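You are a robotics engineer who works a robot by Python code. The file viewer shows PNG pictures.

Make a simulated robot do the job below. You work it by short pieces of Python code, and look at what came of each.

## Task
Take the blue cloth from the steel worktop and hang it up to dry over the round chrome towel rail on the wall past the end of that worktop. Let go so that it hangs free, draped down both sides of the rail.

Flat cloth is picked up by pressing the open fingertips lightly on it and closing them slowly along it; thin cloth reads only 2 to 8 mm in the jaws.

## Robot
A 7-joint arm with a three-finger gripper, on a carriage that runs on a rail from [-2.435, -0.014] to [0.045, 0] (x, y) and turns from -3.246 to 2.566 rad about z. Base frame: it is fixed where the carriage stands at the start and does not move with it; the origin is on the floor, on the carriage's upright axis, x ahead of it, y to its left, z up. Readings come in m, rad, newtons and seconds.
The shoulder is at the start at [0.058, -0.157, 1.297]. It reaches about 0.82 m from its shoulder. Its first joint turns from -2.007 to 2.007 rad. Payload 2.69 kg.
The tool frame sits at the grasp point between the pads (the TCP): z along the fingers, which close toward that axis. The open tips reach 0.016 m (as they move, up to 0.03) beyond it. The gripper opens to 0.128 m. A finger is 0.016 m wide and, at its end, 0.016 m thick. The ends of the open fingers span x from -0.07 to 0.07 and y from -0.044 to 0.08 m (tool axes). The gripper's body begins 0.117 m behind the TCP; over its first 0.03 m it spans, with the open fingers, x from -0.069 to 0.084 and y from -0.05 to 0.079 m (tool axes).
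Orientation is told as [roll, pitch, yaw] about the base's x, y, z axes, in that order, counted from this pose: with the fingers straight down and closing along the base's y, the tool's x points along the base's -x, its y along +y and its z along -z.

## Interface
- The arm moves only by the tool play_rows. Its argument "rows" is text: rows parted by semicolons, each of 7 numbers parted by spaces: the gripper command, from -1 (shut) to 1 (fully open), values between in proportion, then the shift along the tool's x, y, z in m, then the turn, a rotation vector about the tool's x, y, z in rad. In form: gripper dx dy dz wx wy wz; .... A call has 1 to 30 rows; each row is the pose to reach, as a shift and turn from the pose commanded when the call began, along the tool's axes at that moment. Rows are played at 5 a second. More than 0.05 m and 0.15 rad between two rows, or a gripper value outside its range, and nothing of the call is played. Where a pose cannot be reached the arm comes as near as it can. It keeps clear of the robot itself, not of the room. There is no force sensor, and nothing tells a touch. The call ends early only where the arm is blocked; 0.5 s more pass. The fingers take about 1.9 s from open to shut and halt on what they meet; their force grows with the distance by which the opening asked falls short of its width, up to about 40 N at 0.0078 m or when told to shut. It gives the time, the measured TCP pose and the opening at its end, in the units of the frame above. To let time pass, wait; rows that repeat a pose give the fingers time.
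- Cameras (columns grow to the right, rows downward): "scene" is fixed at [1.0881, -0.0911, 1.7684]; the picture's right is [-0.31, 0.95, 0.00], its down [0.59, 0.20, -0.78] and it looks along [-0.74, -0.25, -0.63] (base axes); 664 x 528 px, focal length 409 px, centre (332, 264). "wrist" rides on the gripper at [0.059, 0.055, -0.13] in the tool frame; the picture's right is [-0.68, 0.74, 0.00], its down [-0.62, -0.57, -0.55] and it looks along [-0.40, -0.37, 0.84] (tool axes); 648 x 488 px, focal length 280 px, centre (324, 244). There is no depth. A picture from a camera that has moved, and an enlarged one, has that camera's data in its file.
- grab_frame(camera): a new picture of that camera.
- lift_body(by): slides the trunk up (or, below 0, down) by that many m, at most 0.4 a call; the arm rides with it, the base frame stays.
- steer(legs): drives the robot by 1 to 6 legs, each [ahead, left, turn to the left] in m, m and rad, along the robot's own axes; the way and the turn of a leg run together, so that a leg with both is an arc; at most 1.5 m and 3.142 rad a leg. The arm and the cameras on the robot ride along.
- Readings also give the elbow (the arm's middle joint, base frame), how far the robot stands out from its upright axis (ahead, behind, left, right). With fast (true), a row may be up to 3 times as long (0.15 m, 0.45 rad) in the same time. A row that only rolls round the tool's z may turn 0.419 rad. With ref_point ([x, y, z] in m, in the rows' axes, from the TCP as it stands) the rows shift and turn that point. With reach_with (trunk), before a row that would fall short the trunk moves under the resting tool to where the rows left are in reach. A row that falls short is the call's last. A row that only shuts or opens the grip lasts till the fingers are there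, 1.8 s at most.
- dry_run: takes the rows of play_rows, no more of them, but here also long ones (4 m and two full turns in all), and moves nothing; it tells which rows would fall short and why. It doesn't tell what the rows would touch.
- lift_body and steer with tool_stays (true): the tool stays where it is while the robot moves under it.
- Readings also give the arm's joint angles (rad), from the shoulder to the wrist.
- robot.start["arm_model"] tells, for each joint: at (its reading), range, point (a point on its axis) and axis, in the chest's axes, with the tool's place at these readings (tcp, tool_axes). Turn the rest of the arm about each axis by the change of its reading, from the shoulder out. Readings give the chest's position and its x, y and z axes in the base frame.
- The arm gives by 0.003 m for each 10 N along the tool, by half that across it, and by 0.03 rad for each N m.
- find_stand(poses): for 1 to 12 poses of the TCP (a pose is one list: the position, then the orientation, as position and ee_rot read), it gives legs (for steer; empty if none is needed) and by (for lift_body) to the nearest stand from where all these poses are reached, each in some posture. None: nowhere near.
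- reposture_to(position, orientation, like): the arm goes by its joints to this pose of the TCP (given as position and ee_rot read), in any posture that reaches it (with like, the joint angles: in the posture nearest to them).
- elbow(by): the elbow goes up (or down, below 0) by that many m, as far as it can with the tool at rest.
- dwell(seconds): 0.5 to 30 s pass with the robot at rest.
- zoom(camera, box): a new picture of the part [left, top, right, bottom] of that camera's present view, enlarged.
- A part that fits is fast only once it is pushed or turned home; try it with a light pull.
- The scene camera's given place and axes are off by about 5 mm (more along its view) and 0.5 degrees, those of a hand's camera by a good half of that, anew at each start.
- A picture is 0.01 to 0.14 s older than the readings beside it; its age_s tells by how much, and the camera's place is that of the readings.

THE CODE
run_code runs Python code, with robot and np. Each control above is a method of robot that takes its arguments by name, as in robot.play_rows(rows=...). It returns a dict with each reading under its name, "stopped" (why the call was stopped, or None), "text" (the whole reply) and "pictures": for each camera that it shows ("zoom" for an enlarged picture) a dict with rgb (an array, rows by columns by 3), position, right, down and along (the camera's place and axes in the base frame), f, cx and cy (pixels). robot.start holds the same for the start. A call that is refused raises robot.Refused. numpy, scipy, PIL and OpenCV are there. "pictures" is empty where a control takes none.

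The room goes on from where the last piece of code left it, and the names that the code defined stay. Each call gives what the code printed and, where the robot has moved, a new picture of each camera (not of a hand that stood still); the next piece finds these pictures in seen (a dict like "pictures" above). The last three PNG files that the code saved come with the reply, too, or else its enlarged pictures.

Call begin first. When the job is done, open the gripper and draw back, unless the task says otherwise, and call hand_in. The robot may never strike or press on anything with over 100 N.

Request:
begin()

```text
The code runs in /workdir/runs/start0.
time_s: 0.0
position: [0.0584, -0.4225, 1.4458]
ee_rot: [0.0, 0.0, 0.0]
grip_width: 0.1279
joint angles: [1.585, -0.019, 0.115, 1.033, -1.101, 2.644, -2.667]
elbow: [0.0592, -0.2267, 1.5975]
trunk travel left (down, up): [-0.934, 0.056]
robot x, y, heading: [0.001, 0.0007, -0.002]
stands out: [0.256, 2.645, 0.225, 0.481]
chest position: [-0.0003, -0.0007, 1.3169]
chest axes: [[1.0, 0.0, 0.0], [0.0, 1.0, 0.0], [0.0, 0.0, 1.0]]
at 0 s; pictures: scene, wrist
```

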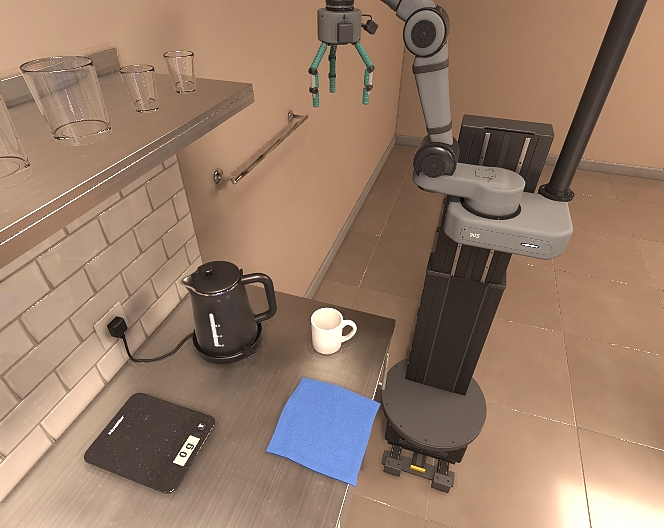

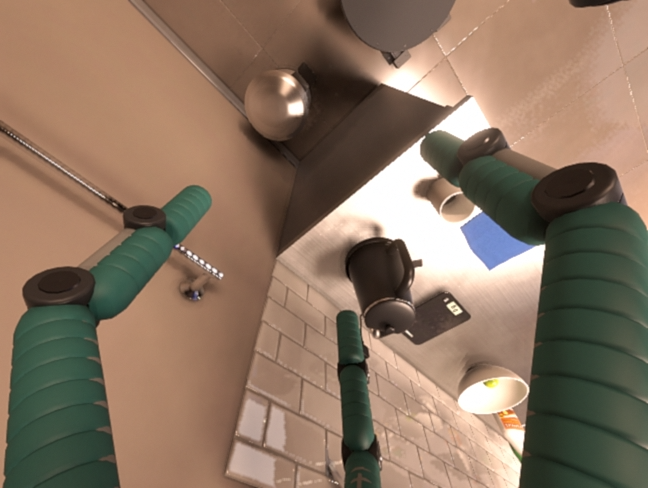

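```python
import json
s=robot.start
for k,v in s.items():
    if k!='pictures': print(k, v)
for c,p in s['pictures'].items():
    print(c,{k:(v if k!='rgb' else v.shape) for k,v in p.items()})
z=robot.zoom(camera='scene',box=[230,340,420,510])
z2=robot.zoom(camera='scene',box=[190,85,330,205])
print(z['text'])
```

```text
stopped None
text time_s: 0.0
position: [0.0584, -0.4225, 1.4458]
ee_rot: [0.0, 0.0, 0.0]
grip_width: 0.1279
joint angles: [1.585, -0.019, 0.115, 1.033, -1.101, 2.644, -2.667]
elbow: [0.0592, -0.2267, 1.5975]
trunk travel left (down, up): [-0.934, 0.056]
robot x, y, heading: [0.001, 0.0007, -0.002]
stands out: [0.256, 2.645, 0.225, 0.481]
chest position: [-0.0003, -0.0007, 1.3169]
chest axes: [[1.0, 0.0, 0.0], [0.0, 1.0, 0.0], [0.0, 0.0, 1.0]]
time_s 0.0
position [0.0584, -0.4225, 1.4458]
ee_rot [0.0, 0.0, 0.0]
grip_width 0.1279
joint angles [1.585, -0.019, 0.115, 1.033, -1.101, 2.644, -2.667]
elbow [0.0592, -0.2267, 1.5975]
trunk travel left (down, up) [-0.934, 0.056]
robot x, y, heading [0.001, 0.0007, -0.002]
stands out [0.256, 2.645, 0.225, 0.481]
chest position [-0.0003, -0.0007, 1.3169]
chest axes [[1.0, 0.0, 0.0], [0.0, 1.0, 0.0], [0.0, 0.0, 1.0]]
arm_model {'at': [1.58493, -0.01885, 0.11554, 1.03358, -1.10113, 2.64452, -2.66704], 'range': [[-1.95477, 1.95477], [-2.35619, 2.35619], [-0.31416, 2.70526], [0.03491, 2.56563], [-2.86234, 2.86234], [-2.86234, 2.86234], [-3.00197, 3.00197]], 'point': [[0.06, 0.0, -0.1], [0.0578, -0.157, -0.02], [0.0578, -0.157, 0.0], [0.0581, -0.225, 0.2812], [0.0583, -0.2787, 0.3438], [0.059, -0.4233, 0.4087], [0.059, -0.4233, 0.3387]], 'axis': [[0.0, 0.0, -1.0], [0.0, 0.0, -1.0], [1.0, 0.0046, 0.0], [1.0, 0.0046, 0.0], [0.0042, -0.9124, 0.4092], [0.3955, -0.7705, -0.4999], [0.0001, -0.0003, -1.0]], 'slides': [False,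 False, False, False, False, False, False], 'tcp': [0.059, -0.4234, 0.1287], 'tool_axes': [[-1.0, 0.0003, -0.0001], [0.0003, 1.0, -0.0003], [0.0001, -0.0003, -1.0]]}
scene {'position': array([ 1.0881, -0.0911,  1.7684]), 'right': array([-0.3146,  0.9492,  0.    ]), 'down': array([ 0.5944,  0.197 , -0.7797]), 'along': array([-0.7401, -0.2453, -0.6262]), 'f': 409.1, 'cx': 332.0, 'cy': 264.0, 'age_s': 0.035, 'rgb': (528, 664, 3)}
wrist {'position': array([-1.0000e-03, -3.6730e-01,  1.5756e+00]), 'right': array([ 6.765e-01,  7.365e-01, -7.000e-04]), 'down': array([ 0.6154, -0.5647,  0.5498]), 'along': array([ 0.4045, -0.3724, -0.8353]), 'f': 280.2, 'cx': 324.0, 'cy': 244.0, 'age_s': 0.047, 'rgb': (488, 648, 3)}
3.11 times; it has an f, cx and cy of its own
at 0 s; pictures: 002_zoom.png, 003_zoom.png
```

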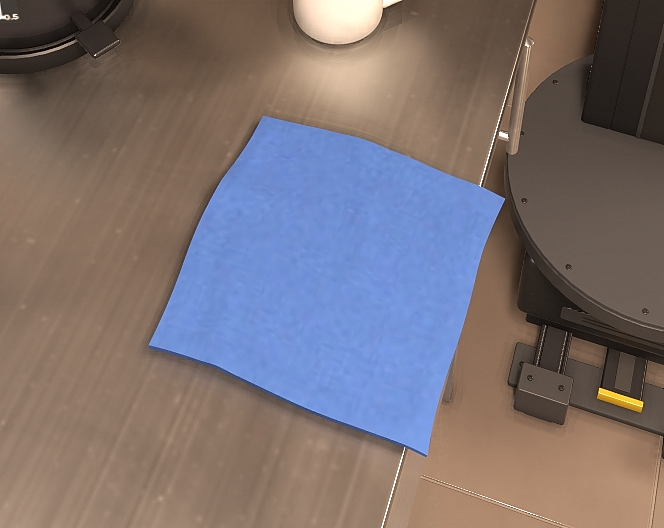

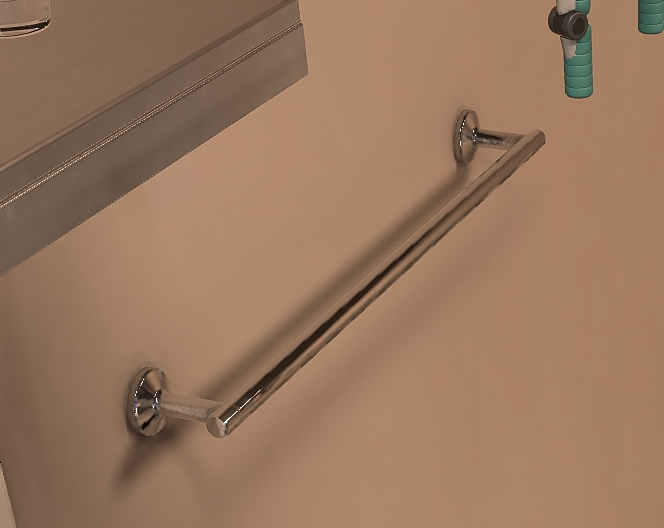

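```python
from scipy.spatial.transform import Rotation as Rot
from PIL import Image
def ray(p,u,v):
    d=np.array(p['along'])+(u-p['cx'])/p['f']*np.array(p['right'])+(v-p['cy'])/p['f']*np.array(p['down'])
    return np.array(p['position']),d/np.linalg.norm(d)
def tri(*obs):
    A=np.zeros((3,3));b=np.zeros(3);rs=[]
    for p,u,v in obs:
        o,d=ray(p,u,v);M=np.eye(3)-np.outer(d,d);A+=M;b+=M@o;rs.append((o,M))
    x=np.linalg.solve(A,b)
    return x,[float(np.linalg.norm(M@(x-o))) for o,M in rs]
def onplane(p,u,v,ax,val):
    o,d=ray(p,u,v);t=(val-o[ax])/d[ax];return o+t*d
def proj(p,x):
    r=np.array(x)-p['position'];z=r@p['along']
    return np.array([p['cx']+p['f']*(r@p['right'])/z,p['cy']+p['f']*(r@p['down'])/z])
np.set_printoptions(precision=4,suppress=True)
S0=s['pictures']['scene'];W0=s['pictures']['wrist']
zc=z['pictures']['zoom'];zr=z2['pictures']['zoom']
zw=robot.zoom(camera='wrist',box=[400,80,560,290])['pictures']['zoom']
zw2=robot.zoom(camera='wrist',box=[140,220,260,320])['pictures']['zoom']
print('cloth c1',tri((zc,263,116),(W0,461,228)))
print('cloth c4',tri((zc,150,346),(W0,490,269)))
print('rail end',tri((zr,217,427),(W0,222,276)))
print('rail mount',tri((zr,146,401),(W0,191,292)))
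print('top corner',tri((S0,395,320),(W0,470,96)))
```

```text
cloth c1 (array([ 0.5299, -0.3521,  0.9182]), [6.407998933442418e-05, 6.407998933441933e-05])
cloth c4 (array([ 0.7246, -0.3572,  0.9125]), [0.0013335512360116975, 0.0013335512360118963])
rail end (array([ 0.1152, -0.7263,  1.1841]), [0.0012358162215130157, 0.0012358162215132637])
rail mount (array([ 0.0977, -0.7942,  1.187 ]), [0.0016812286546308607, 0.0016812286546304988])
top corner (array([ 0.2558, -0.1793,  0.9043]), [0.0033939372430283983, 0.0033939372430284486])
at 0 s; pictures: 004_zoom.png, 005_zoom.png
```

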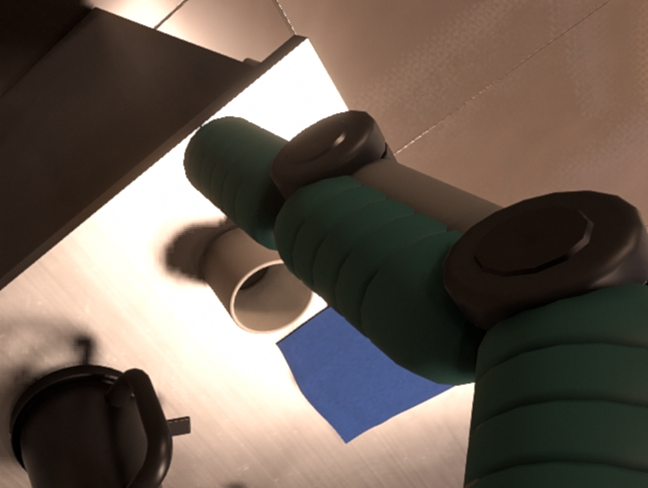

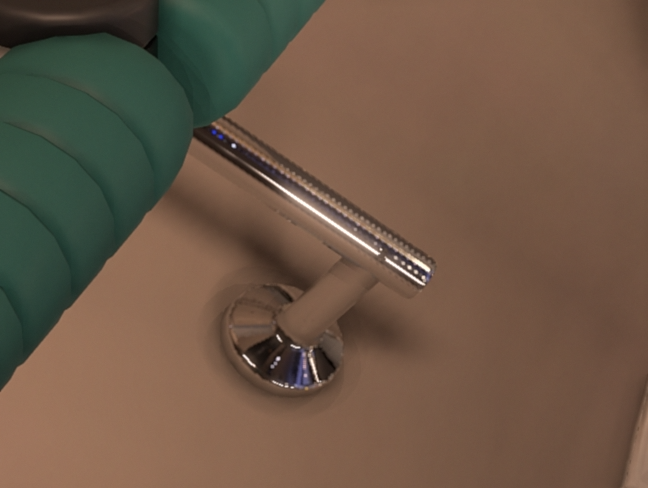

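```python
print('c1',tri((zc,263,116),(zw,277,343)),'c4',tri((zc,150,346),(zw,346,443)))
print('rail end',tri((zr,217,427),(zw2,424,277)), tri((zr,157,404),(zw2,295,328)))
print('corner',tri((S0,395,320),(zw,305,37)))
for uv in [(263,116),(504,198),(427,456),(150,346)]:
    print(onplane(zc,*uv,2,0.912))
print('edge',onplane(zc,481,186,2,0.905),onplane(zc,405,448,2,0.905),onplane(zc,533,3,2,0.905))
print('mug base',onplane(S0,327,342,2,0.905),'mug top',tri((S0,326,318),(zw,272,297)))
print('kettle',onplane(S0,228,342,2,0.905),tri((S0,208,271),(W0,391,330)))
print('rail far',onplane(zr,538,137,1,-0.726),onplane(zr,538,137,2,1.185),onplane(zr,466,136,2,1.185))
print('rail in wrist',onplane(W0,0,126,2,1.185),onplane(W0,120,206,2,1.185))
print('scale',[onplane(S0,*uv,2,0.925) for uv in [(135,393),(216,417),(171,493),(83,457)]])
for y in [-0.5,-0.55,-0.6]:
    print('shelf corner',onplane(S0,252,84,1,y))
print('wall tile', onplane(W0,278,255,2,0.905), onplane(S0,200,275,2,0.905), onplane(S0,0,502,2,0.905))
```

```text
c1 (array([ 0.5283, -0.3534,  0.9157]), [0.00060874606316154, 0.000608746063161504]) c4 (array([ 0.7259, -0.3589,  0.9148]), [0.0010631120835643958, 0.0010631120835643568])
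rail end (array([ 0.114 , -0.728 ,  1.1843]), [1.7901901627045922e-06, 1.790190162628763e-06]) (array([ 0.096 , -0.7856,  1.1839]), [2.8908263827394052e-05, 2.890826382747584e-05])
corner (array([ 0.2576, -0.1781,  0.9066]), [0.002356750368407723, 0.002356750368407705])
[ 0.5258 -0.3539  0.912 ]
[ 0.5371 -0.1542  0.912 ]
[ 0.734  -0.1589  0.912 ]
[ 0.7246 -0.3587  0.912 ]
edge [ 0.528  -0.1738  0.905 ] [ 0.7308 -0.1744  0.905 ] [ 0.3366 -0.1741  0.905 ]
mug base [ 0.394  -0.3355  0.905 ] mug top (array([ 0.4037, -0.3345,  1.0088]), [0.00046842136726034454, 0.0004684213672603237])
kettle [ 0.4788 -0.5915  0.905 ] (array([ 0.4773, -0.6012,  1.153 ]), [0.0003485336796928233, 0.0003485336796928145])
rail far [-0.4962 -0.726   1.1852] [-0.4968 -0.7263  1.185 ] [-0.478  -0.7916  1.185 ]
rail in wrist [-0.2344 -0.7287  1.185 ] [-0.0747 -0.7247  1.185 ]
scale [array([ 0.7001, -0.7103,  0.925 ]), array([ 0.6942, -0.4961,  0.925 ]), array([ 0.863 , -0.4947,  0.925 ]), array([ 0.8605, -0.7106,  0.925 ])]
shelf corner [ 0.3454 -0.5     1.5447]
shelf corner [ 0.2546 -0.55    1.5174]
shelf corner [ 0.1638 -0.6     1.49  ]
wall tile [ 0.2608 -0.7922  0.905 ] [ 0.2575 -0.8199  0.905 ] [ 0.977  -0.8115  0.905 ]
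at 0 s; pictures: none, as the robot has not moved
```

```python
R0=np.diag([-1.,1.,-1.])
def R_of(e): return Rot.from_euler('xyz',e).as_matrix()@R0
def e_of(R): return Rot.from_matrix(R@R0.T).as_euler('xyz')
st={'p':np.array(s['position']),'R':R_of(s['ee_rot']),'g':1.0,'last':s}
AM=s['arm_model']
def fk(q,chest_p,chest_ax):
    T=np.eye(4);pts=[]
    for i in range(7):
        a=np.array(AM['axis'][i]);a/=np.linalg.norm(a);pt=np.array(AM['point'][i])
        pts.append((T@np.r_[pt,1])[:3])
        Ri=Rot.from_rotvec(a*(q[i]-AM['at'][i])).as_matrix()
        Ti=np.eye(4);Ti[:3,:3]=Ri;Ti[:3,3]=pt-Ri@pt
        T=T@Ti
    pts.append((T@np.r_[AM['tcp'],1])[:3])
    C=np.array(chest_ax).T
    return np.array(pts)@C.T+np.array(chest_p), C@T[:3,:3]@np.array(AM['tool_axes']).T
def upd(r,show=True):
    st['last']=r;st['p']=np.array(r['position']);st['R']=R_of(r['ee_rot'])
    if show: print('t',r['time_s'],'p',r['position'],'e',r['ee_rot'],'w',r['grip_width'],'q',r['joint angles'],'elb',r['elbow'],'stopped',r['stopped'])
    return r
def mkrows(way,step=0.03,astep=0.1):
    p0,Rr,g0=st['p'],st['R'],st['g'];rows=[];pp,Rp,gp=p0,Rr,g0
    for w in way:
        p=pp if w[0] is None else np.array(w[0],float);R=Rp if w[1] is None else w[1];g=gp if w[2] is None else w[2]
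        rv=Rot.from_matrix(Rp.T@R).as_rotvec()
        n=max(1,int(np.ceil(np.linalg.norm(p-pp)/step)),int(np.ceil(np.linalg.norm(rv)/astep)),w[3] if len(w)>3 else 1)
        for i in range(1,n+1):
            t=i/n;rows.append((gp+(g-gp)*t,pp+(p-pp)*t,Rp@Rot.from_rotvec(rv*t).as_matrix()))
        pp,Rp,gp=p,R,g
    return rows
def fmt(rows,p0,Rr):
    return '; '.join(' '.join('%.5f'%x for x in [g,*(Rr.T@(p-p0)),*Rot.from_matrix(Rr.T@R).as_rotvec()]) for g,p,R in rows)
def go(way,step=0.03,astep=0.1,**kw):
    rows=mkrows(way,step,astep);p0,Rr=st['p'],st['R']
    for i in range(0,len(rows),30):
        ch=rows[i:i+30]
        r=robot.play_rows(rows=fmt(ch,p0,Rr),**kw)
        st['g']=ch[-1][0];p0,Rr=ch[-1][1],ch[-1][2]
        upd(r)
        err=np.linalg.norm(st['p']-p0)
        if r['stopped'] or err>0.01:
            print('SHORT',err,r['text']);return r
        st['p'],st['R']=p0,Rr   # keep commanded pose
    return r
def dry(way):
    rows=mkrows(way,0.1,0.3)
    r=robot.dry_run(rows=fmt(rows,st['p'],st['R']));print(r['text']);return r
def montage(ims,name,h=None):
    h=h or max(i.shape[0] for i in ims)
    out=[np.array(Image.fromarray(i).resize((int(i.shape[1]*h/i.shape[0]),h))) for i in ims]
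    Image.fromarray(np.hstack(out)).save(name)
ims=[];wims=[];G={}
for g in [1,0,-0.5,-1]:
    r=go([(None,None,g,1),(None,None,g,4)])
    a=robot.zoom(camera='scene',box=[290,20,400,125])['pictures']['zoom'];b=robot.grab_frame(camera='wrist')['pictures']['wrist']
    G[g]=(a,b,r['grip_width']);ims.append(a['rgb']);wims.append(b['rgb'])
montage(ims,'f1.png',450);montage(wims,'f2.png',380)
```

```text
t 1.1 p [0.0584, -0.4225, 1.4458] e [0.0, 0.0, 0.0] w 0.1279 q [1.585, -0.019, 0.115, 1.033, -1.101, 2.644, -2.667] elb [0.0592, -0.2267, 1.5975] stopped None
t 3.1 p [0.0584, -0.4225, 1.4458] e [0.0, 0.0, 0.0] w 0.0634 q [1.585, -0.019, 0.115, 1.033, -1.101, 2.644, -2.667] elb [0.0592, -0.2267, 1.5975] stopped None
t 4.8 p [0.0584, -0.4225, 1.4458] e [0.0, 0.0, 0.0] w 0.0313 q [1.585, -0.019, 0.115, 1.033, -1.101, 2.644, -2.667] elb [0.0592, -0.2267, 1.5975] stopped None
t 6.3 p [0.0584, -0.4225, 1.4458] e [0.0, 0.0, 0.0] w 0.0021 q [1.585, -0.019, 0.115, 1.033, -1.101, 2.644, -2.667] elb [0.0592, -0.2267, 1.5975] stopped None
at 6 s; pictures: scene, wrist
```

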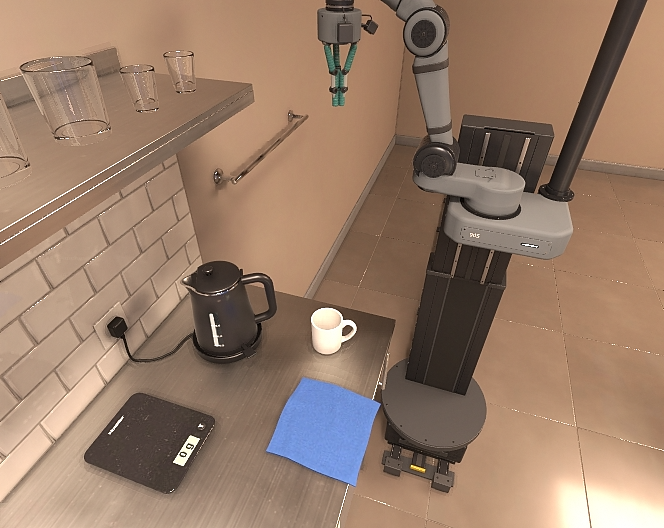

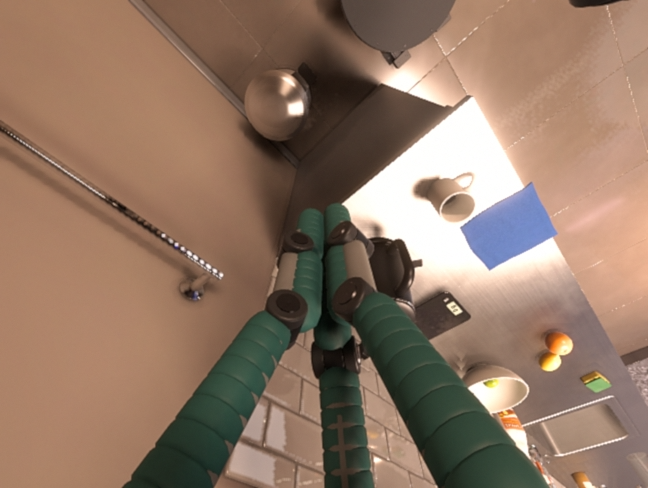

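View /workdir/runs/start0/f1.png

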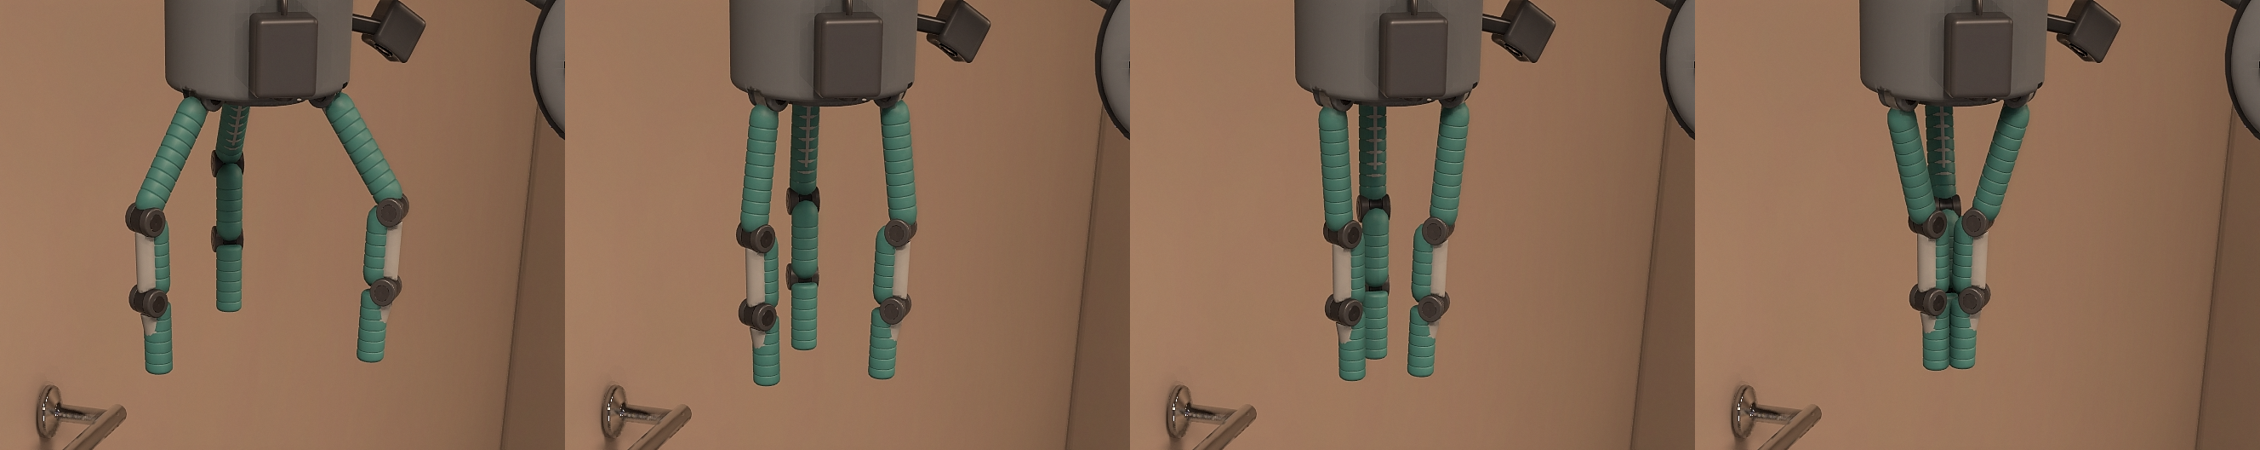

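View /workdir/runs/start0/f2.png

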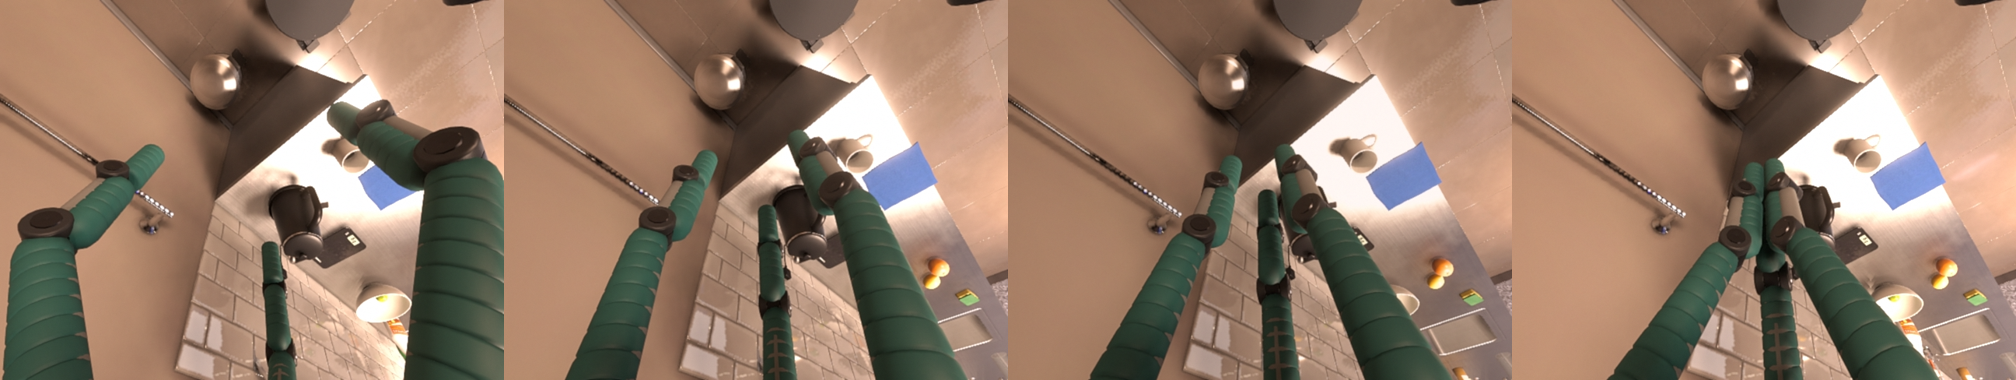

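```python
k=528/450
tips={1:[(158,368),(370,356),(229,306)],0:[(766-565,380),(881-565,373),(804-565,344)],-0.5:[(1352-1130,374),(1420-1130,371),(1375-1130,353)],-1:[(1936-1695,364),(1962-1695,363)]}
for g,t in tips.items():
    a,b,w=G[g];r=w/2+0.008
    xs=[r*0.866,0,-r*0.866]
    print(g,w,[ (onplane(a,u*k,v*k,0,0.0584+x)-[0.0584,-0.4225,1.4458]).round(4) for (u,v),x in zip(t,xs)])
print(G[-1][0]['rgb'].shape)
W1=G[-1][1]
for a,b in [((263,116),(461,228)),((504,198),(531,182)),((427,456),(557,233)),((150,346),(490,269))]:
    print(tri((zc,*a),(W1,*b)))
def Rdir(zd,yd):
    zd=np.array(zd,float);zd/=np.linalg.norm(zd);yd=np.array(yd,float);yd-=zd*(yd@zd);yd/=np.linalg.norm(yd)
    return np.c_[np.cross(yd,zd),yd,zd]
for nm,R in [('down',R0),('hor y up',Rdir([0,-1,0],[0,0,1])),('hor y down',Rdir([0,-1,0],[0,0,-1]))]:
    print(nm,e_of(R),robot.find_stand(poses=[[0.635,-0.15,0.91,*map(float,e_of(R))]])['text'])
```

```text
1 0.1279 [array([ 0.0623, -0.0313, -0.0056]), array([ 0.    ,  0.0785, -0.0065]), array([-0.0623, -0.0294, -0.0048])]
0 0.0634 [array([ 0.0344, -0.0148, -0.0193]), array([ 0.    ,  0.0459, -0.0196]), array([-0.0344, -0.0136, -0.0184])]
-0.5 0.0313 [array([ 0.0205, -0.0064, -0.0192]), array([ 0.    ,  0.0298, -0.02  ]), array([-0.0205, -0.0052, -0.0189])]
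-1 0.0021 [array([ 0.0078,  0.0014, -0.0164]), array([ 0.    ,  0.0153, -0.0168])]
(528, 664, 3)
(array([ 0.5299, -0.3521,  0.9182]), [2.7531975424588975e-05, 2.7531975424610005e-05])
(array([ 0.5348, -0.1573,  0.9071]), [0.002862432648425651, 0.002862432648425701])
(array([ 0.7328, -0.1611,  0.9079]), [0.0019435090930512873, 0.0019435090930512808])
(array([ 0.7246, -0.3571,  0.9125]), [0.0013738312536471474, 0.0013738312536470056])
down [0. 0. 0.] legs: [[0.0426, 0.0003, 0.0], [0.0, 0.0, 1.047]]
by: -0.1
hor y up [1.5708 0.     3.1416] legs: [[0.0426, 0.0003, 0.0], [0.0, 0.0, 1.047]]
by: -0.4
hor y down [-1.5708  0.      0.    ] legs: [[0.0426, 0.0003, 0.0], [0.0, 0.0, 1.047]]
by: -0.4
at 6 s; pictures: scene, wrist
```

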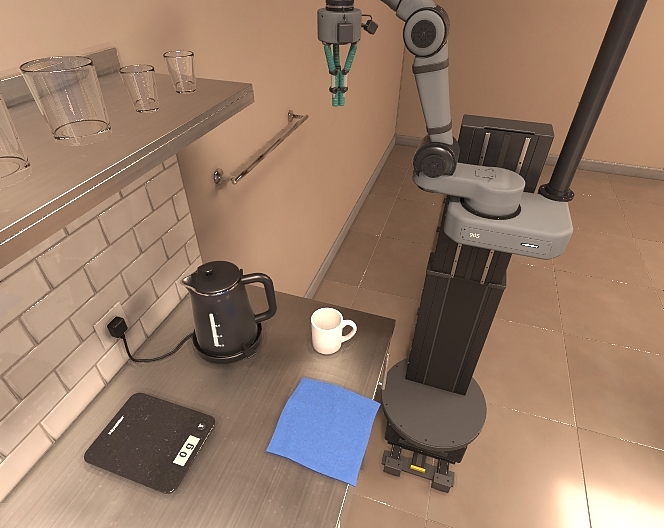

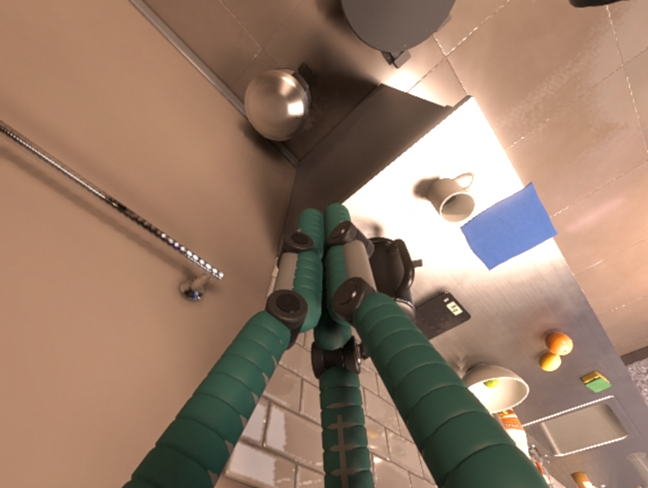

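```python
from scipy.optimize import least_squares
RG=np.array(AM['range'])
def chest(x,h,z): 
    return [x,0,z],[[np.cos(h),np.sin(h),0],[-np.sin(h),np.cos(h),0],[0,0,1]]
def ik(p,R,ch,q0,wreg=1e-3):
    def f(q):
        pts,Rq=fk(q,*ch)
        return np.r_[pts[-1]-p,0.3*Rot.from_matrix(R.T@Rq).as_rotvec(),wreg*(q-q0)]
    r=least_squares(f,np.clip(q0,RG[:,0]+0.02,RG[:,1]-0.02),bounds=(RG[:,0]+0.01,RG[:,1]-0.01))
    return r.x,np.linalg.norm(r.fun[:6])
def Rt(tilt,up):  # fingers toward -y, tilted down by tilt; single finger on top if up
    zd=[0,-np.cos(tilt),-np.sin(tilt)];yd=np.array([0,-np.sin(tilt),np.cos(tilt)])*(1 if up else -1)
    return Rdir(zd,yd)
qs=np.array(s['joint angles'])
for up in [0,1]:
  for h in [0,0.5,1.047]:
    for zc_ in [1.1]:
      for sgn in [1,-1]:
        q0=np.array([h+0.1,0,1.0,1.2,0,1.5*sgn,0])
        q,e=ik(np.array([0.635,-0.145,0.905]),Rt(0,up),chest(0.043,h,zc_),q0)
        print(up,h,zc_,q.round(2),round(e,4),fk(q,*chest(0.043,h,zc_))[0][[1,3,5]].round(2).tolist())
print('rail')
for up in [0,1]:
  for h in [0]:
    for tilt,p in [(1.0,[-0.19,-0.75,1.42]),(0.8,[-0.19,-0.74,1.29]),(0,[-0.19,-0.62,1.17])]:
      for sgn in [1,-1]:
        q0=np.array([1.57,0,0.5,1.2,0,1.5*sgn,0])
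        q,e=ik(np.array(p),Rt(tilt,up),chest(-0.25,h,1.2),q0)
        print(up,h,tilt,q.round(2),round(e,4),fk(q,*chest(-0.25,h,1.2))[0][[1,3,5]].round(2).tolist())
```

```text
0 0 1.1 [ 0.   -0.35  1.4   1.41 -1.94  2.07  0.55] 0.0 [[0.26, -0.0, 1.08], [0.53, 0.1, 1.11], [0.64, 0.14, 0.9]]
0 0 1.1 [-0.42  0.24  1.4   1.43  2.4  -1.99 -1.23] 0.0 [[0.25, 0.06, 1.08], [0.53, 0.12, 1.12], [0.64, 0.13, 0.9]]
0 0.5 1.1 [ 0.55 -0.35  1.4   1.4  -1.98  2.05  0.56] 0.0 [[0.25, 0.02, 1.08], [0.53, 0.1, 1.11], [0.64, 0.14, 0.9]]
0 0.5 1.1 [ 0.13  0.24  1.4   1.42  2.33 -1.97 -1.25] 0.0 [[0.24, 0.09, 1.08], [0.53, 0.12, 1.11], [0.64, 0.13, 0.9]]
0 1.047 1.1 [ 1.1  -0.28  1.43  1.29 -2.05  2.04  0.48] 0.0 [[0.23, 0.04, 1.08], [0.51, 0.11, 1.1], [0.64, 0.14, 0.9]]
0 1.047 1.1 [ 0.74  0.23  1.43  1.3   2.29 -1.96 -1.34] 0.0 [[0.22, 0.1, 1.08], [0.51, 0.12, 1.11], [0.64, 0.13, 0.9]]
1 0 1.1 [-0.92  0.89  1.49  1.13  2.22 -1.93  1.67] 0.0 [[0.2, 0.12, 1.08], [0.49, 0.13, 1.09], [0.63, 0.13, 0.91]]
1 0 1.1 [-0.78  0.72  1.45  1.25  2.26 -1.95  1.76] 0.0 [[0.21, 0.11, 1.08], [0.5, 0.13, 1.1], [0.64, 0.13, 0.91]]
1 0.5 1.1 [-0.42  0.96  1.51  1.06  2.14 -1.88  1.6 ] 0.0 [[0.19, 0.15, 1.08], [0.48, 0.14, 1.08], [0.63, 0.13, 0.91]]
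1 0.5 1.1 [-0.25  0.75  1.45  1.23  2.19 -1.91  1.73] 0.0 [[0.21, 0.14, 1.08], [0.5, 0.14, 1.1], [0.64, 0.13, 0.91]]
1 1.047 1.1 [ 0.19  0.93  1.57  0.89  2.09 -1.84  1.48] 0.0 [[0.18, 0.17, 1.08], [0.46, 0.15, 1.06], [0.63, 0.13, 0.91]]
1 1.047 1.1 [ 0.37  0.71  1.5   1.1   2.14 -1.89  1.63] 0.0 [[0.2, 0.15, 1.08], [0.48, 0.14, 1.09], [0.64, 0.13, 0.91]]
rail
0 0 1.0 [ 1.57 -0.    0.64  0.27 -0.56  1.79 -2.13] 0.0805 [[-0.19, -0.16, 1.18], [-0.19, -0.36, 1.41], [-0.19, -0.52, 1.58]]
0 0 1.0 [ 1.57  0.    0.64  0.27 -2.59 -1.79  2.13] 0.0805 [[-0.19, -0.16, 1.18], [-0.19, -0.36, 1.41], [-0.19, -0.52, 1.58]]
0 0 0.8 [ 1.78 -0.29  0.48  1.02 -0.35  1.02 -1.73] 0.0 [[-0.22, -0.15, 1.18], [-0.21, -0.32, 1.44], [-0.19, -0.54, 1.49]]
0 0 0.8 [ 1.14  0.6   0.56  0.88 -2.7  -1.1   1.67] 0.0 [[-0.12, -0.14, 1.18], [-0.15, -0.32, 1.43], [-0.19, -0.54, 1.49]]
0 0 0 [ 1.94 -0.97  0.48  2.51 -2.85  1.63  0.97] 0.0661 [[-0.25, -0.15, 1.18], [-0.16, -0.28, 1.44], [-0.12, -0.34, 1.21]]
0 0 0 [ 1.02  0.93  0.66  2.56  0.29 -2.01 -0.93] 0.0 [[-0.11, -0.13, 1.18], [-0.18, -0.32, 1.41], [-0.19, -0.34, 1.17]]
1 0 1.0 [ 1.57 -0.    0.64  0.27 -0.56  1.79  1.02] 0.0805 [[-0.19, -0.16, 1.18], [-0.19, -0.36, 1.41], [-0.19, -0.52, 1.58]]
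1 0 1.0 [ 1.57 -0.    0.64  0.27 -0.56  1.78  1.02] 0.0805 [[-0.19, -0.16, 1.18], [-0.19, -0.36, 1.41], [-0.19, -0.52, 1.58]]
1 0 0.8 [ 1.32  0.34  0.48  1.01 -0.19  1.03  1.17] 0.0 [[-0.15, -0.15, 1.18], [-0.17, -0.32, 1.44], [-0.19, -0.54, 1.49]]
1 0 0.8 [ 1.44  0.18  0.46  1.05 -0.22  1.01  1.23] 0.0 [[-0.17, -0.16, 1.18], [-0.18, -0.31, 1.44], [-0.19, -0.54, 1.49]]
1 0 0 [ 0.87  1.13  0.67  2.47  2.1   1.91 -2.18] 0.0 [[-0.09, -0.12, 1.18], [-0.17, -0.31, 1.4], [-0.19, -0.34, 1.17]]
1 0 0 [ 1.94 -0.68  0.68  2.56  1.02 -2.06  2.3 ] 0.0184 [[-0.25, -0.15, 1.18], [-0.18, -0.34, 1.4], [-0.18, -0.36, 1.16]]
at 6 s; pictures: none, as the robot has not moved
```

```python
r=upd(robot.steer(legs=[[0.04,0,0]]))
print(r['robot x, y, heading'])
way=[([0.25,-0.33,1.42],R0,-1),([0.42,-0.2,1.38],R0,-1),([0.56,-0.14,1.25],R0,-1)]
dry(way)
```

```text
t 7.8 p [0.0974, -0.4228, 1.446] e [0.0, 0.0, 0.0] w 0.0021 q [1.585, -0.019, 0.115, 1.033, -1.101, 2.644, -2.667] elb [0.0965, -0.2233, 1.5953] stopped None
[0.0435, -0.0019, -0.005]
every row is in reach
at 8 s; pictures: scene, wrist
```

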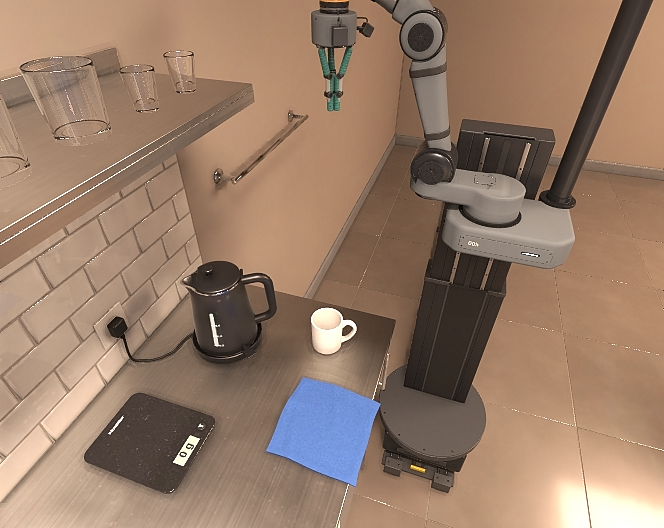

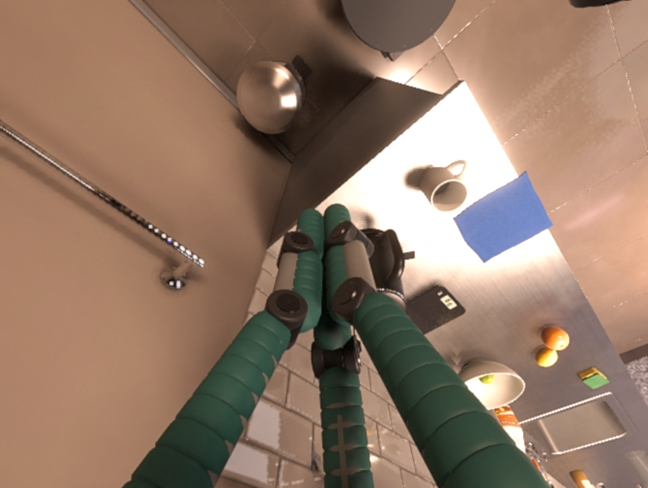

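```python
r=go(way,step=0.035)
r=upd(robot.lift_body(by=-0.15))
print(r['chest position'],r['stands out'])
```

```text
t 12.8 p [0.5647, -0.1437, 1.245] e [0.0, 0.0, 0.0] w 0.0021 q [0.295, 0.007, 0.243, 1.745, -0.386, 1.363, -0.686] elb [0.3486, -0.0761, 1.5859] stopped None
t 15.2 p [0.5647, -0.1441, 1.0963] e [0.0, 0.0, 0.0] w 0.0021 q [0.283, 0.024, 0.243, 1.744, -0.386, 1.363, -0.693] elb [0.3495, -0.0766, 1.4393] stopped None
[0.0394, -0.001, 1.1686] [0.595, 2.685, 0.225, 0.218]
at 15 s; pictures: scene, wrist
```

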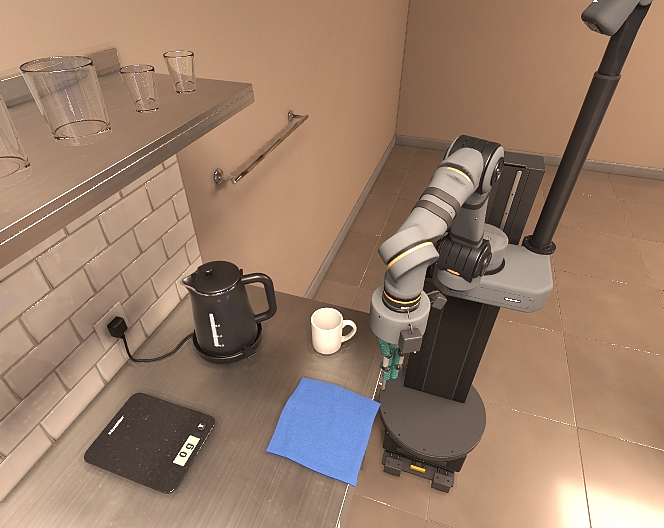

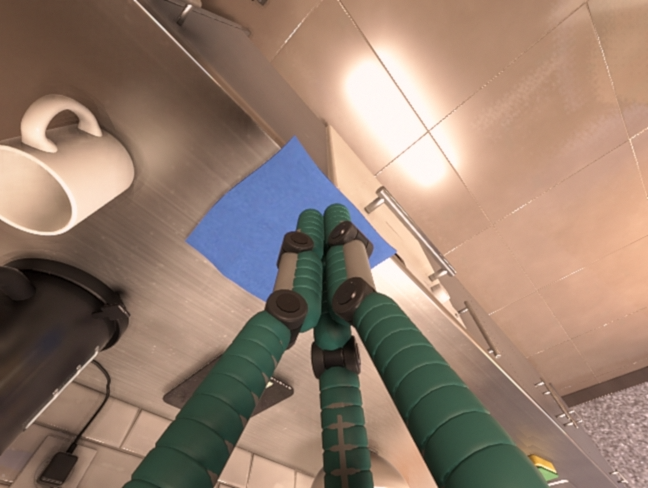

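```python
V={}
def snap(n):
    V[n]=robot.grab_frame(camera='wrist')['pictures']['wrist'];Image.fromarray(V[n]['rgb']).save(n+'.png');return V[n]
r=go([(None,None,1,1),(None,None,1,2)])
snap('a')
way=[([0.635,-0.09,1.02],Rt(0.8,0),1)]
dry(way);r=go(way);snap('b')
way=[([0.635,-0.06,0.98],Rt(0.1,0),1)]
dry(way)
for n in V: print({k:v for k,v in V[n].items() if k!='rgb'})
```

```text
t 17.9 p [0.5644, -0.1431, 1.0967] e [0.0, 0.0, -0.002] w 0.1283 q [0.281, 0.024, 0.241, 1.747, -0.386, 1.363, -0.689] elb [0.3495, -0.0766, 1.4393] stopped None
every row is in reach
t 20.0 p [0.6346, -0.0888, 1.0192] e [-0.776, -0.002, -0.001] w 0.1283 q [-0.182, -0.024, 0.681, 1.73, -1.236, 1.321, 0.387] elb [0.4571, 0.0699, 1.3679] stopped None
every row is in reach
{'position': array([ 0.5059, -0.0881,  1.2257]), 'right': array([ 0.6774,  0.7356, -0.0009]), 'down': array([ 0.6162, -0.5668,  0.5469]), 'along': array([ 0.4018, -0.3711, -0.8372]), 'f': 280.2, 'cx': 324.0, 'cy': 244.0, 'age_s': 0.044}
{'position': array([0.5766, 0.0422, 1.0725]), 'right': array([ 0.6774,  0.5257, -0.5146]), 'down': array([ 0.6154, -0.0217,  0.7879]), 'along': array([ 0.4031, -0.8505, -0.3382]), 'f': 280.2, 'cx': 324.0, 'cy': 244.0, 'age_s': 0.033}
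at 20 s; pictures: scene, wrist, a.png, b.png
```

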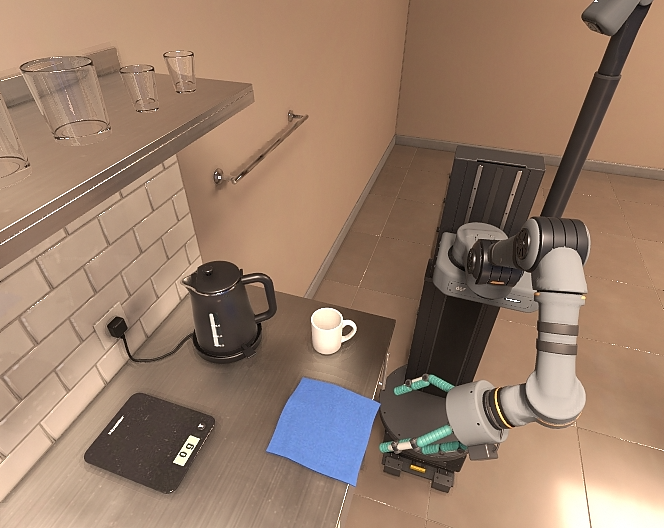

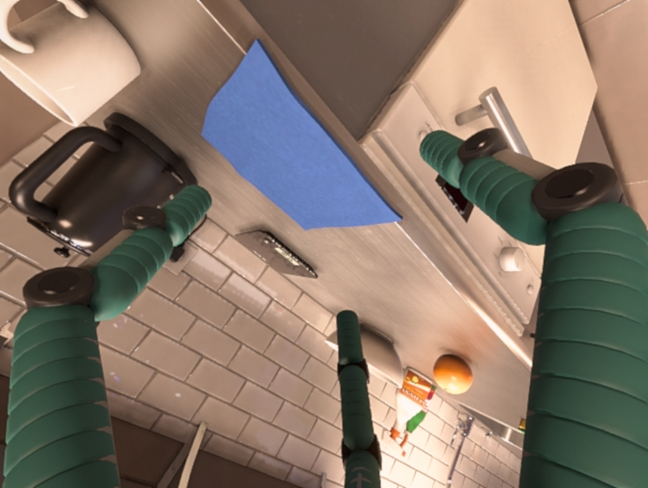

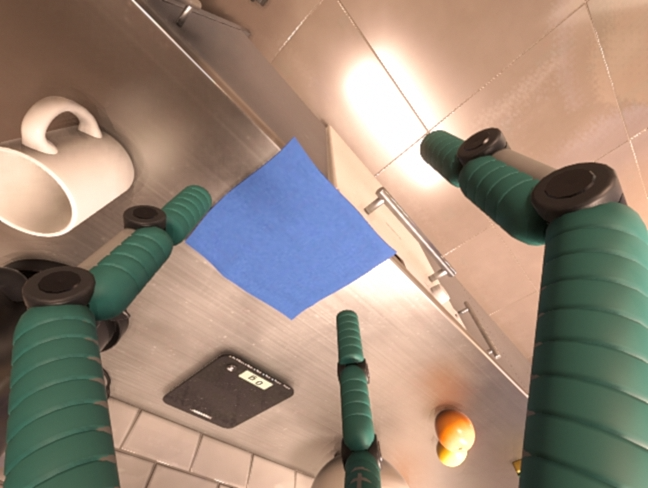

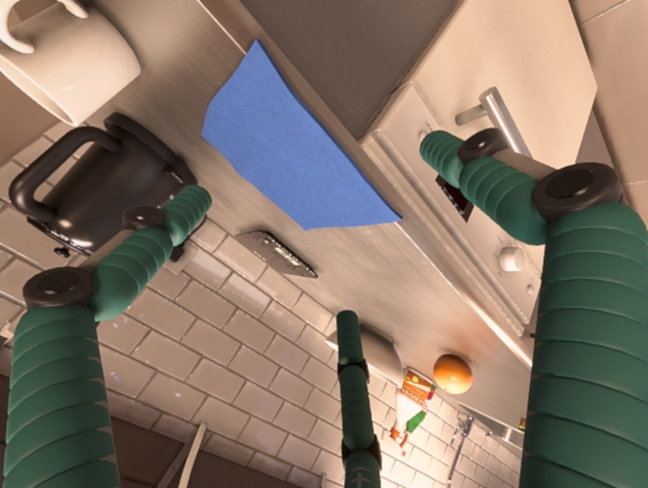

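```python
r=go([([0.625,-0.07,0.97],Rt(0.1,0),1)]);snap('c')
zz=robot.zoom(camera='wrist',box=[150,0,470,240])['pictures']['zoom'];Image.fromarray(zz['rgb']).save('cz.png')
for nm,a,b in [('front-near',(295,137),(257,38)),('front-far',(397,253),(403,217)),('back-far',(291,319),(305,229)),('back-near',(186,241),(202,134))]:
    print(nm,tri((V['a'],*a),(V['b'],*b)))
```

```text
t 21.8 p [0.6237, -0.0688, 0.9688] e [-1.476, 0.001, -0.004] w 0.1283 q [-0.328, -0.072, 1.346, 1.401, -1.826, 2.002, 0.545] elb [0.5138, 0.1619, 1.1991] stopped None
front-near (array([ 0.5339, -0.1578,  0.9076]), [0.0013445189983190718, 0.0013445189983192238])
front-far (array([ 0.7361, -0.1648,  0.9077]), [0.0014387240190169878, 0.0014387240190172795])
back-far (array([ 0.7251, -0.3626,  0.9146]), [0.0001721373559943422, 0.00017213735599463698])
back-near (array([ 0.5278, -0.3555,  0.9155]), [0.0007899656371932338, 0.0007899656371931888])
at 22 s; pictures: scene, wrist, c.png, cz.png
```

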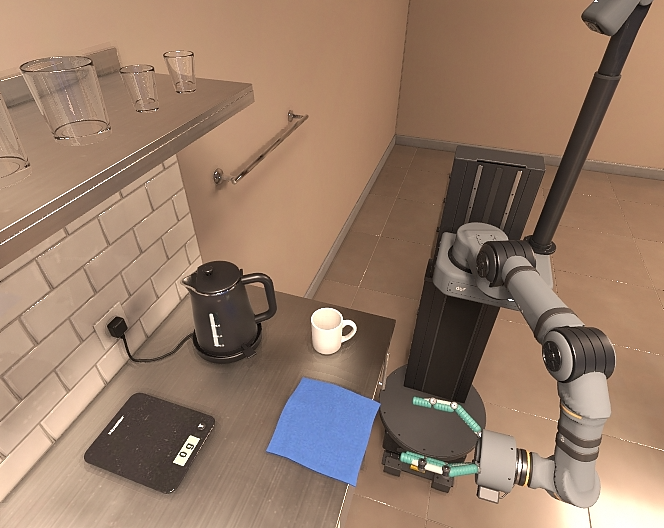

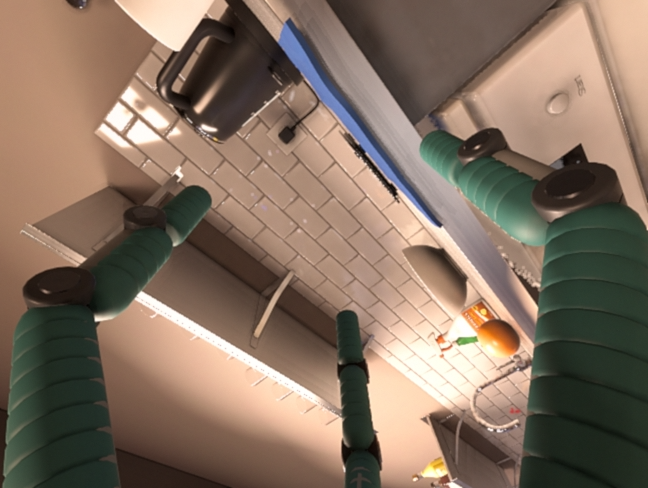

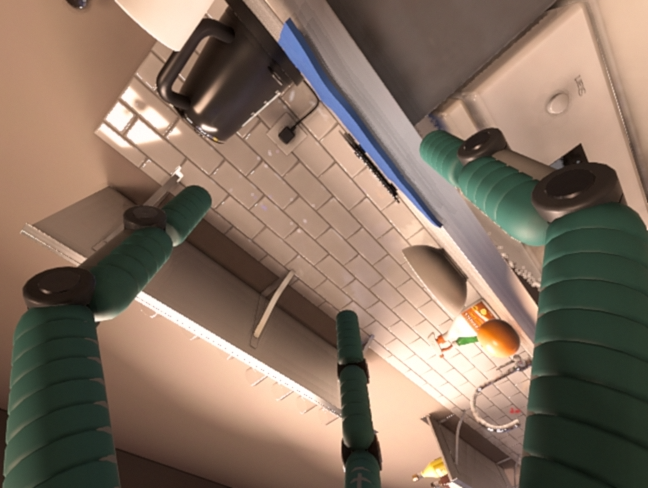

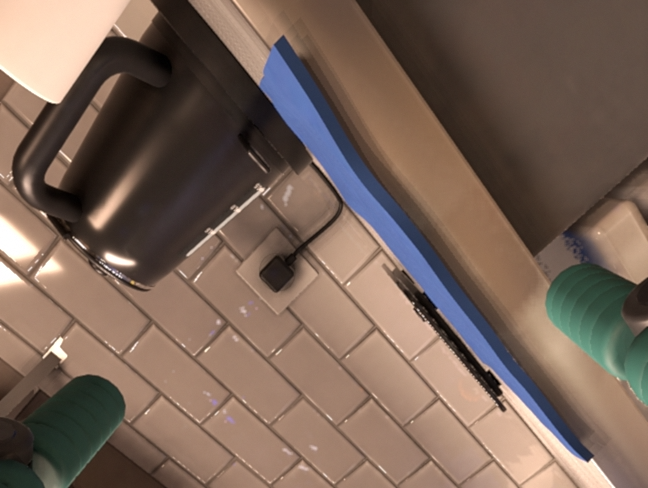

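```python
def plane_of(p,a,b):
    o,d1=ray(p,*a);_,d2=ray(p,*b);n=np.cross(d1,d2);n/=np.linalg.norm(n);return n,n@o
def line_at(x,*pl):
    A=np.array([n[1:] for n,c in pl]);b=np.array([c-n[0]*x for n,c in pl]);return np.linalg.lstsq(A,b,rcond=None)[0]
pa=plane_of(V['a'],(134,0),(529,400));pb=plane_of(V['b'],(197,0),(530,365))
pc=plane_of(zz,(233,0),(620,488))
for x in [0.53,0.63,0.73]: print(x,line_at(x,pa,pb),line_at(x,pa,pc))
print(tri((V['a'],295,137),(zz,274,45)),tri((V['a'],397,253),(zz,586,461)))
# cloth's front edge: blue mask boundary in a, intersect with z=0.908
import cv2
def blue(rgb):
    h=cv2.cvtColor(rgb,cv2.COLOR_RGB2HSV);return ((h[...,0]>100)&(h[...,0]<125)&(h[...,1]>90)&(h[...,2]>40))
m=blue(V['a']['rgb']).astype(np.uint8);c=max(cv2.findContours(m,cv2.RETR_EXTERNAL,cv2.CHAIN_APPROX_NONE)[0],key=len)[:,0]
P=np.array([onplane(V['a'],u+0.5,v+0.5,2,0.909) for u,v in c])
for x in np.arange(0.54,0.74,0.02):
    k=abs(P[:,0]-x)<0.004;print(round(x,3),P[k,1].max().round(4),P[k,1].min().round(4))
a=Image.fromarray(V['a']['rgb']).crop((220,100,430,290)).resize((840,760),Image.BICUBIC);a.save('ac.png')
```

```text
0.53 [-0.1785  0.9084] [-0.1782  0.9095]
0.63 [-0.1789  0.9063] [-0.1781  0.909 ]
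0.73 [-0.1792  0.9041] [-0.1779  0.9085]
(array([ 0.5344, -0.1577,  0.9098]), [0.0005895062437273272, 0.0005895062437273944]) (array([ 0.7348, -0.1629,  0.9135]), [0.0010419861814789943, 0.0010419861814790258])
0.54 -0.1602 -0.3627
0.56 -0.1628 -0.3643
0.58 -0.1653 -0.3672
0.6 -0.1657 -0.3724
0.62 -0.1661 -0.3714
0.64 -0.1656 -0.3714
0.66 -0.1661 -0.3698
0.68 -0.1675 -0.3675
0.7 -0.1682 -0.3663
0.72 -0.1677 -0.3658
at 22 s; pictures: ac.png
```

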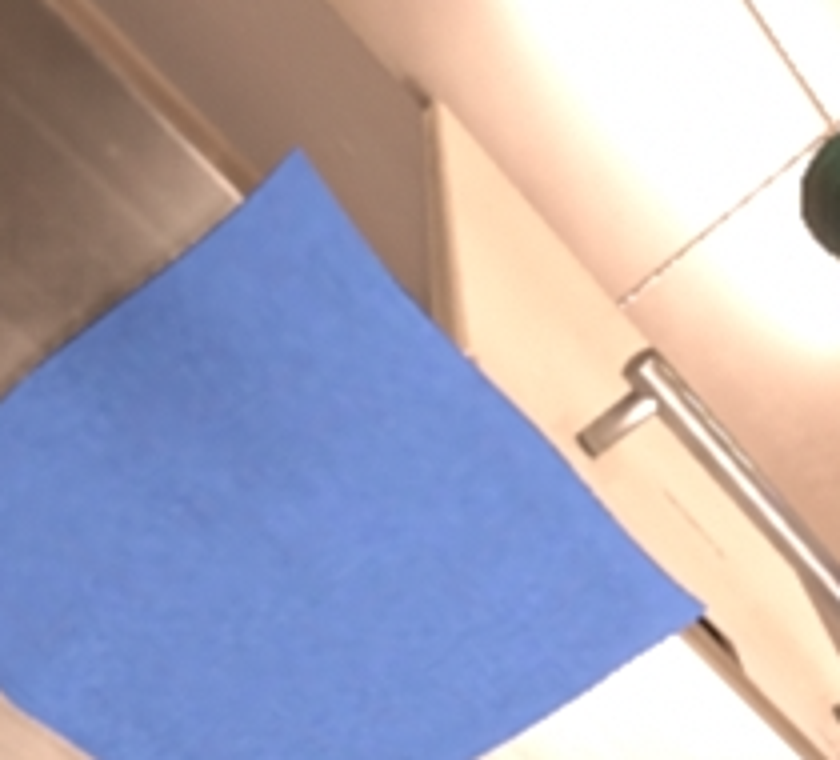

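```python
def gw(w): return w/0.064-1
Rz=lambda a: Rot.from_euler('z',a).as_matrix()
Rg=Rz(-0.028)@Rt(0.0,0)
r=go([([0.636,-0.09,0.94],Rg,gw(0.05),3),([0.636,-0.115,0.917],Rg,None,3)],step=0.015)
upd(r,False)
snap('d');zd=robot.zoom(camera='wrist',box=[220,100,460,340])['pictures']['zoom']
zs=robot.zoom(camera='scene',box=[310,380,450,500])['pictures']['zoom']
Image.fromarray(zd['rgb']).save('dz.png');Image.fromarray(zs['rgb']).save('ds.png')
print(r['chest position'])
```

```text
t 23.3 p [0.6357, -0.1148, 0.9162] e [-1.574, -0.005, -0.027] w 0.0497 q [-0.279, -0.023, 1.641, 1.075, -1.995, 2.114, 0.445] elb [0.521, 0.126, 1.1109] stopped None
[0.0396, -0.0011, 1.1685]
at 23 s; pictures: scene, wrist, d.png, dz.png, ds.png
```

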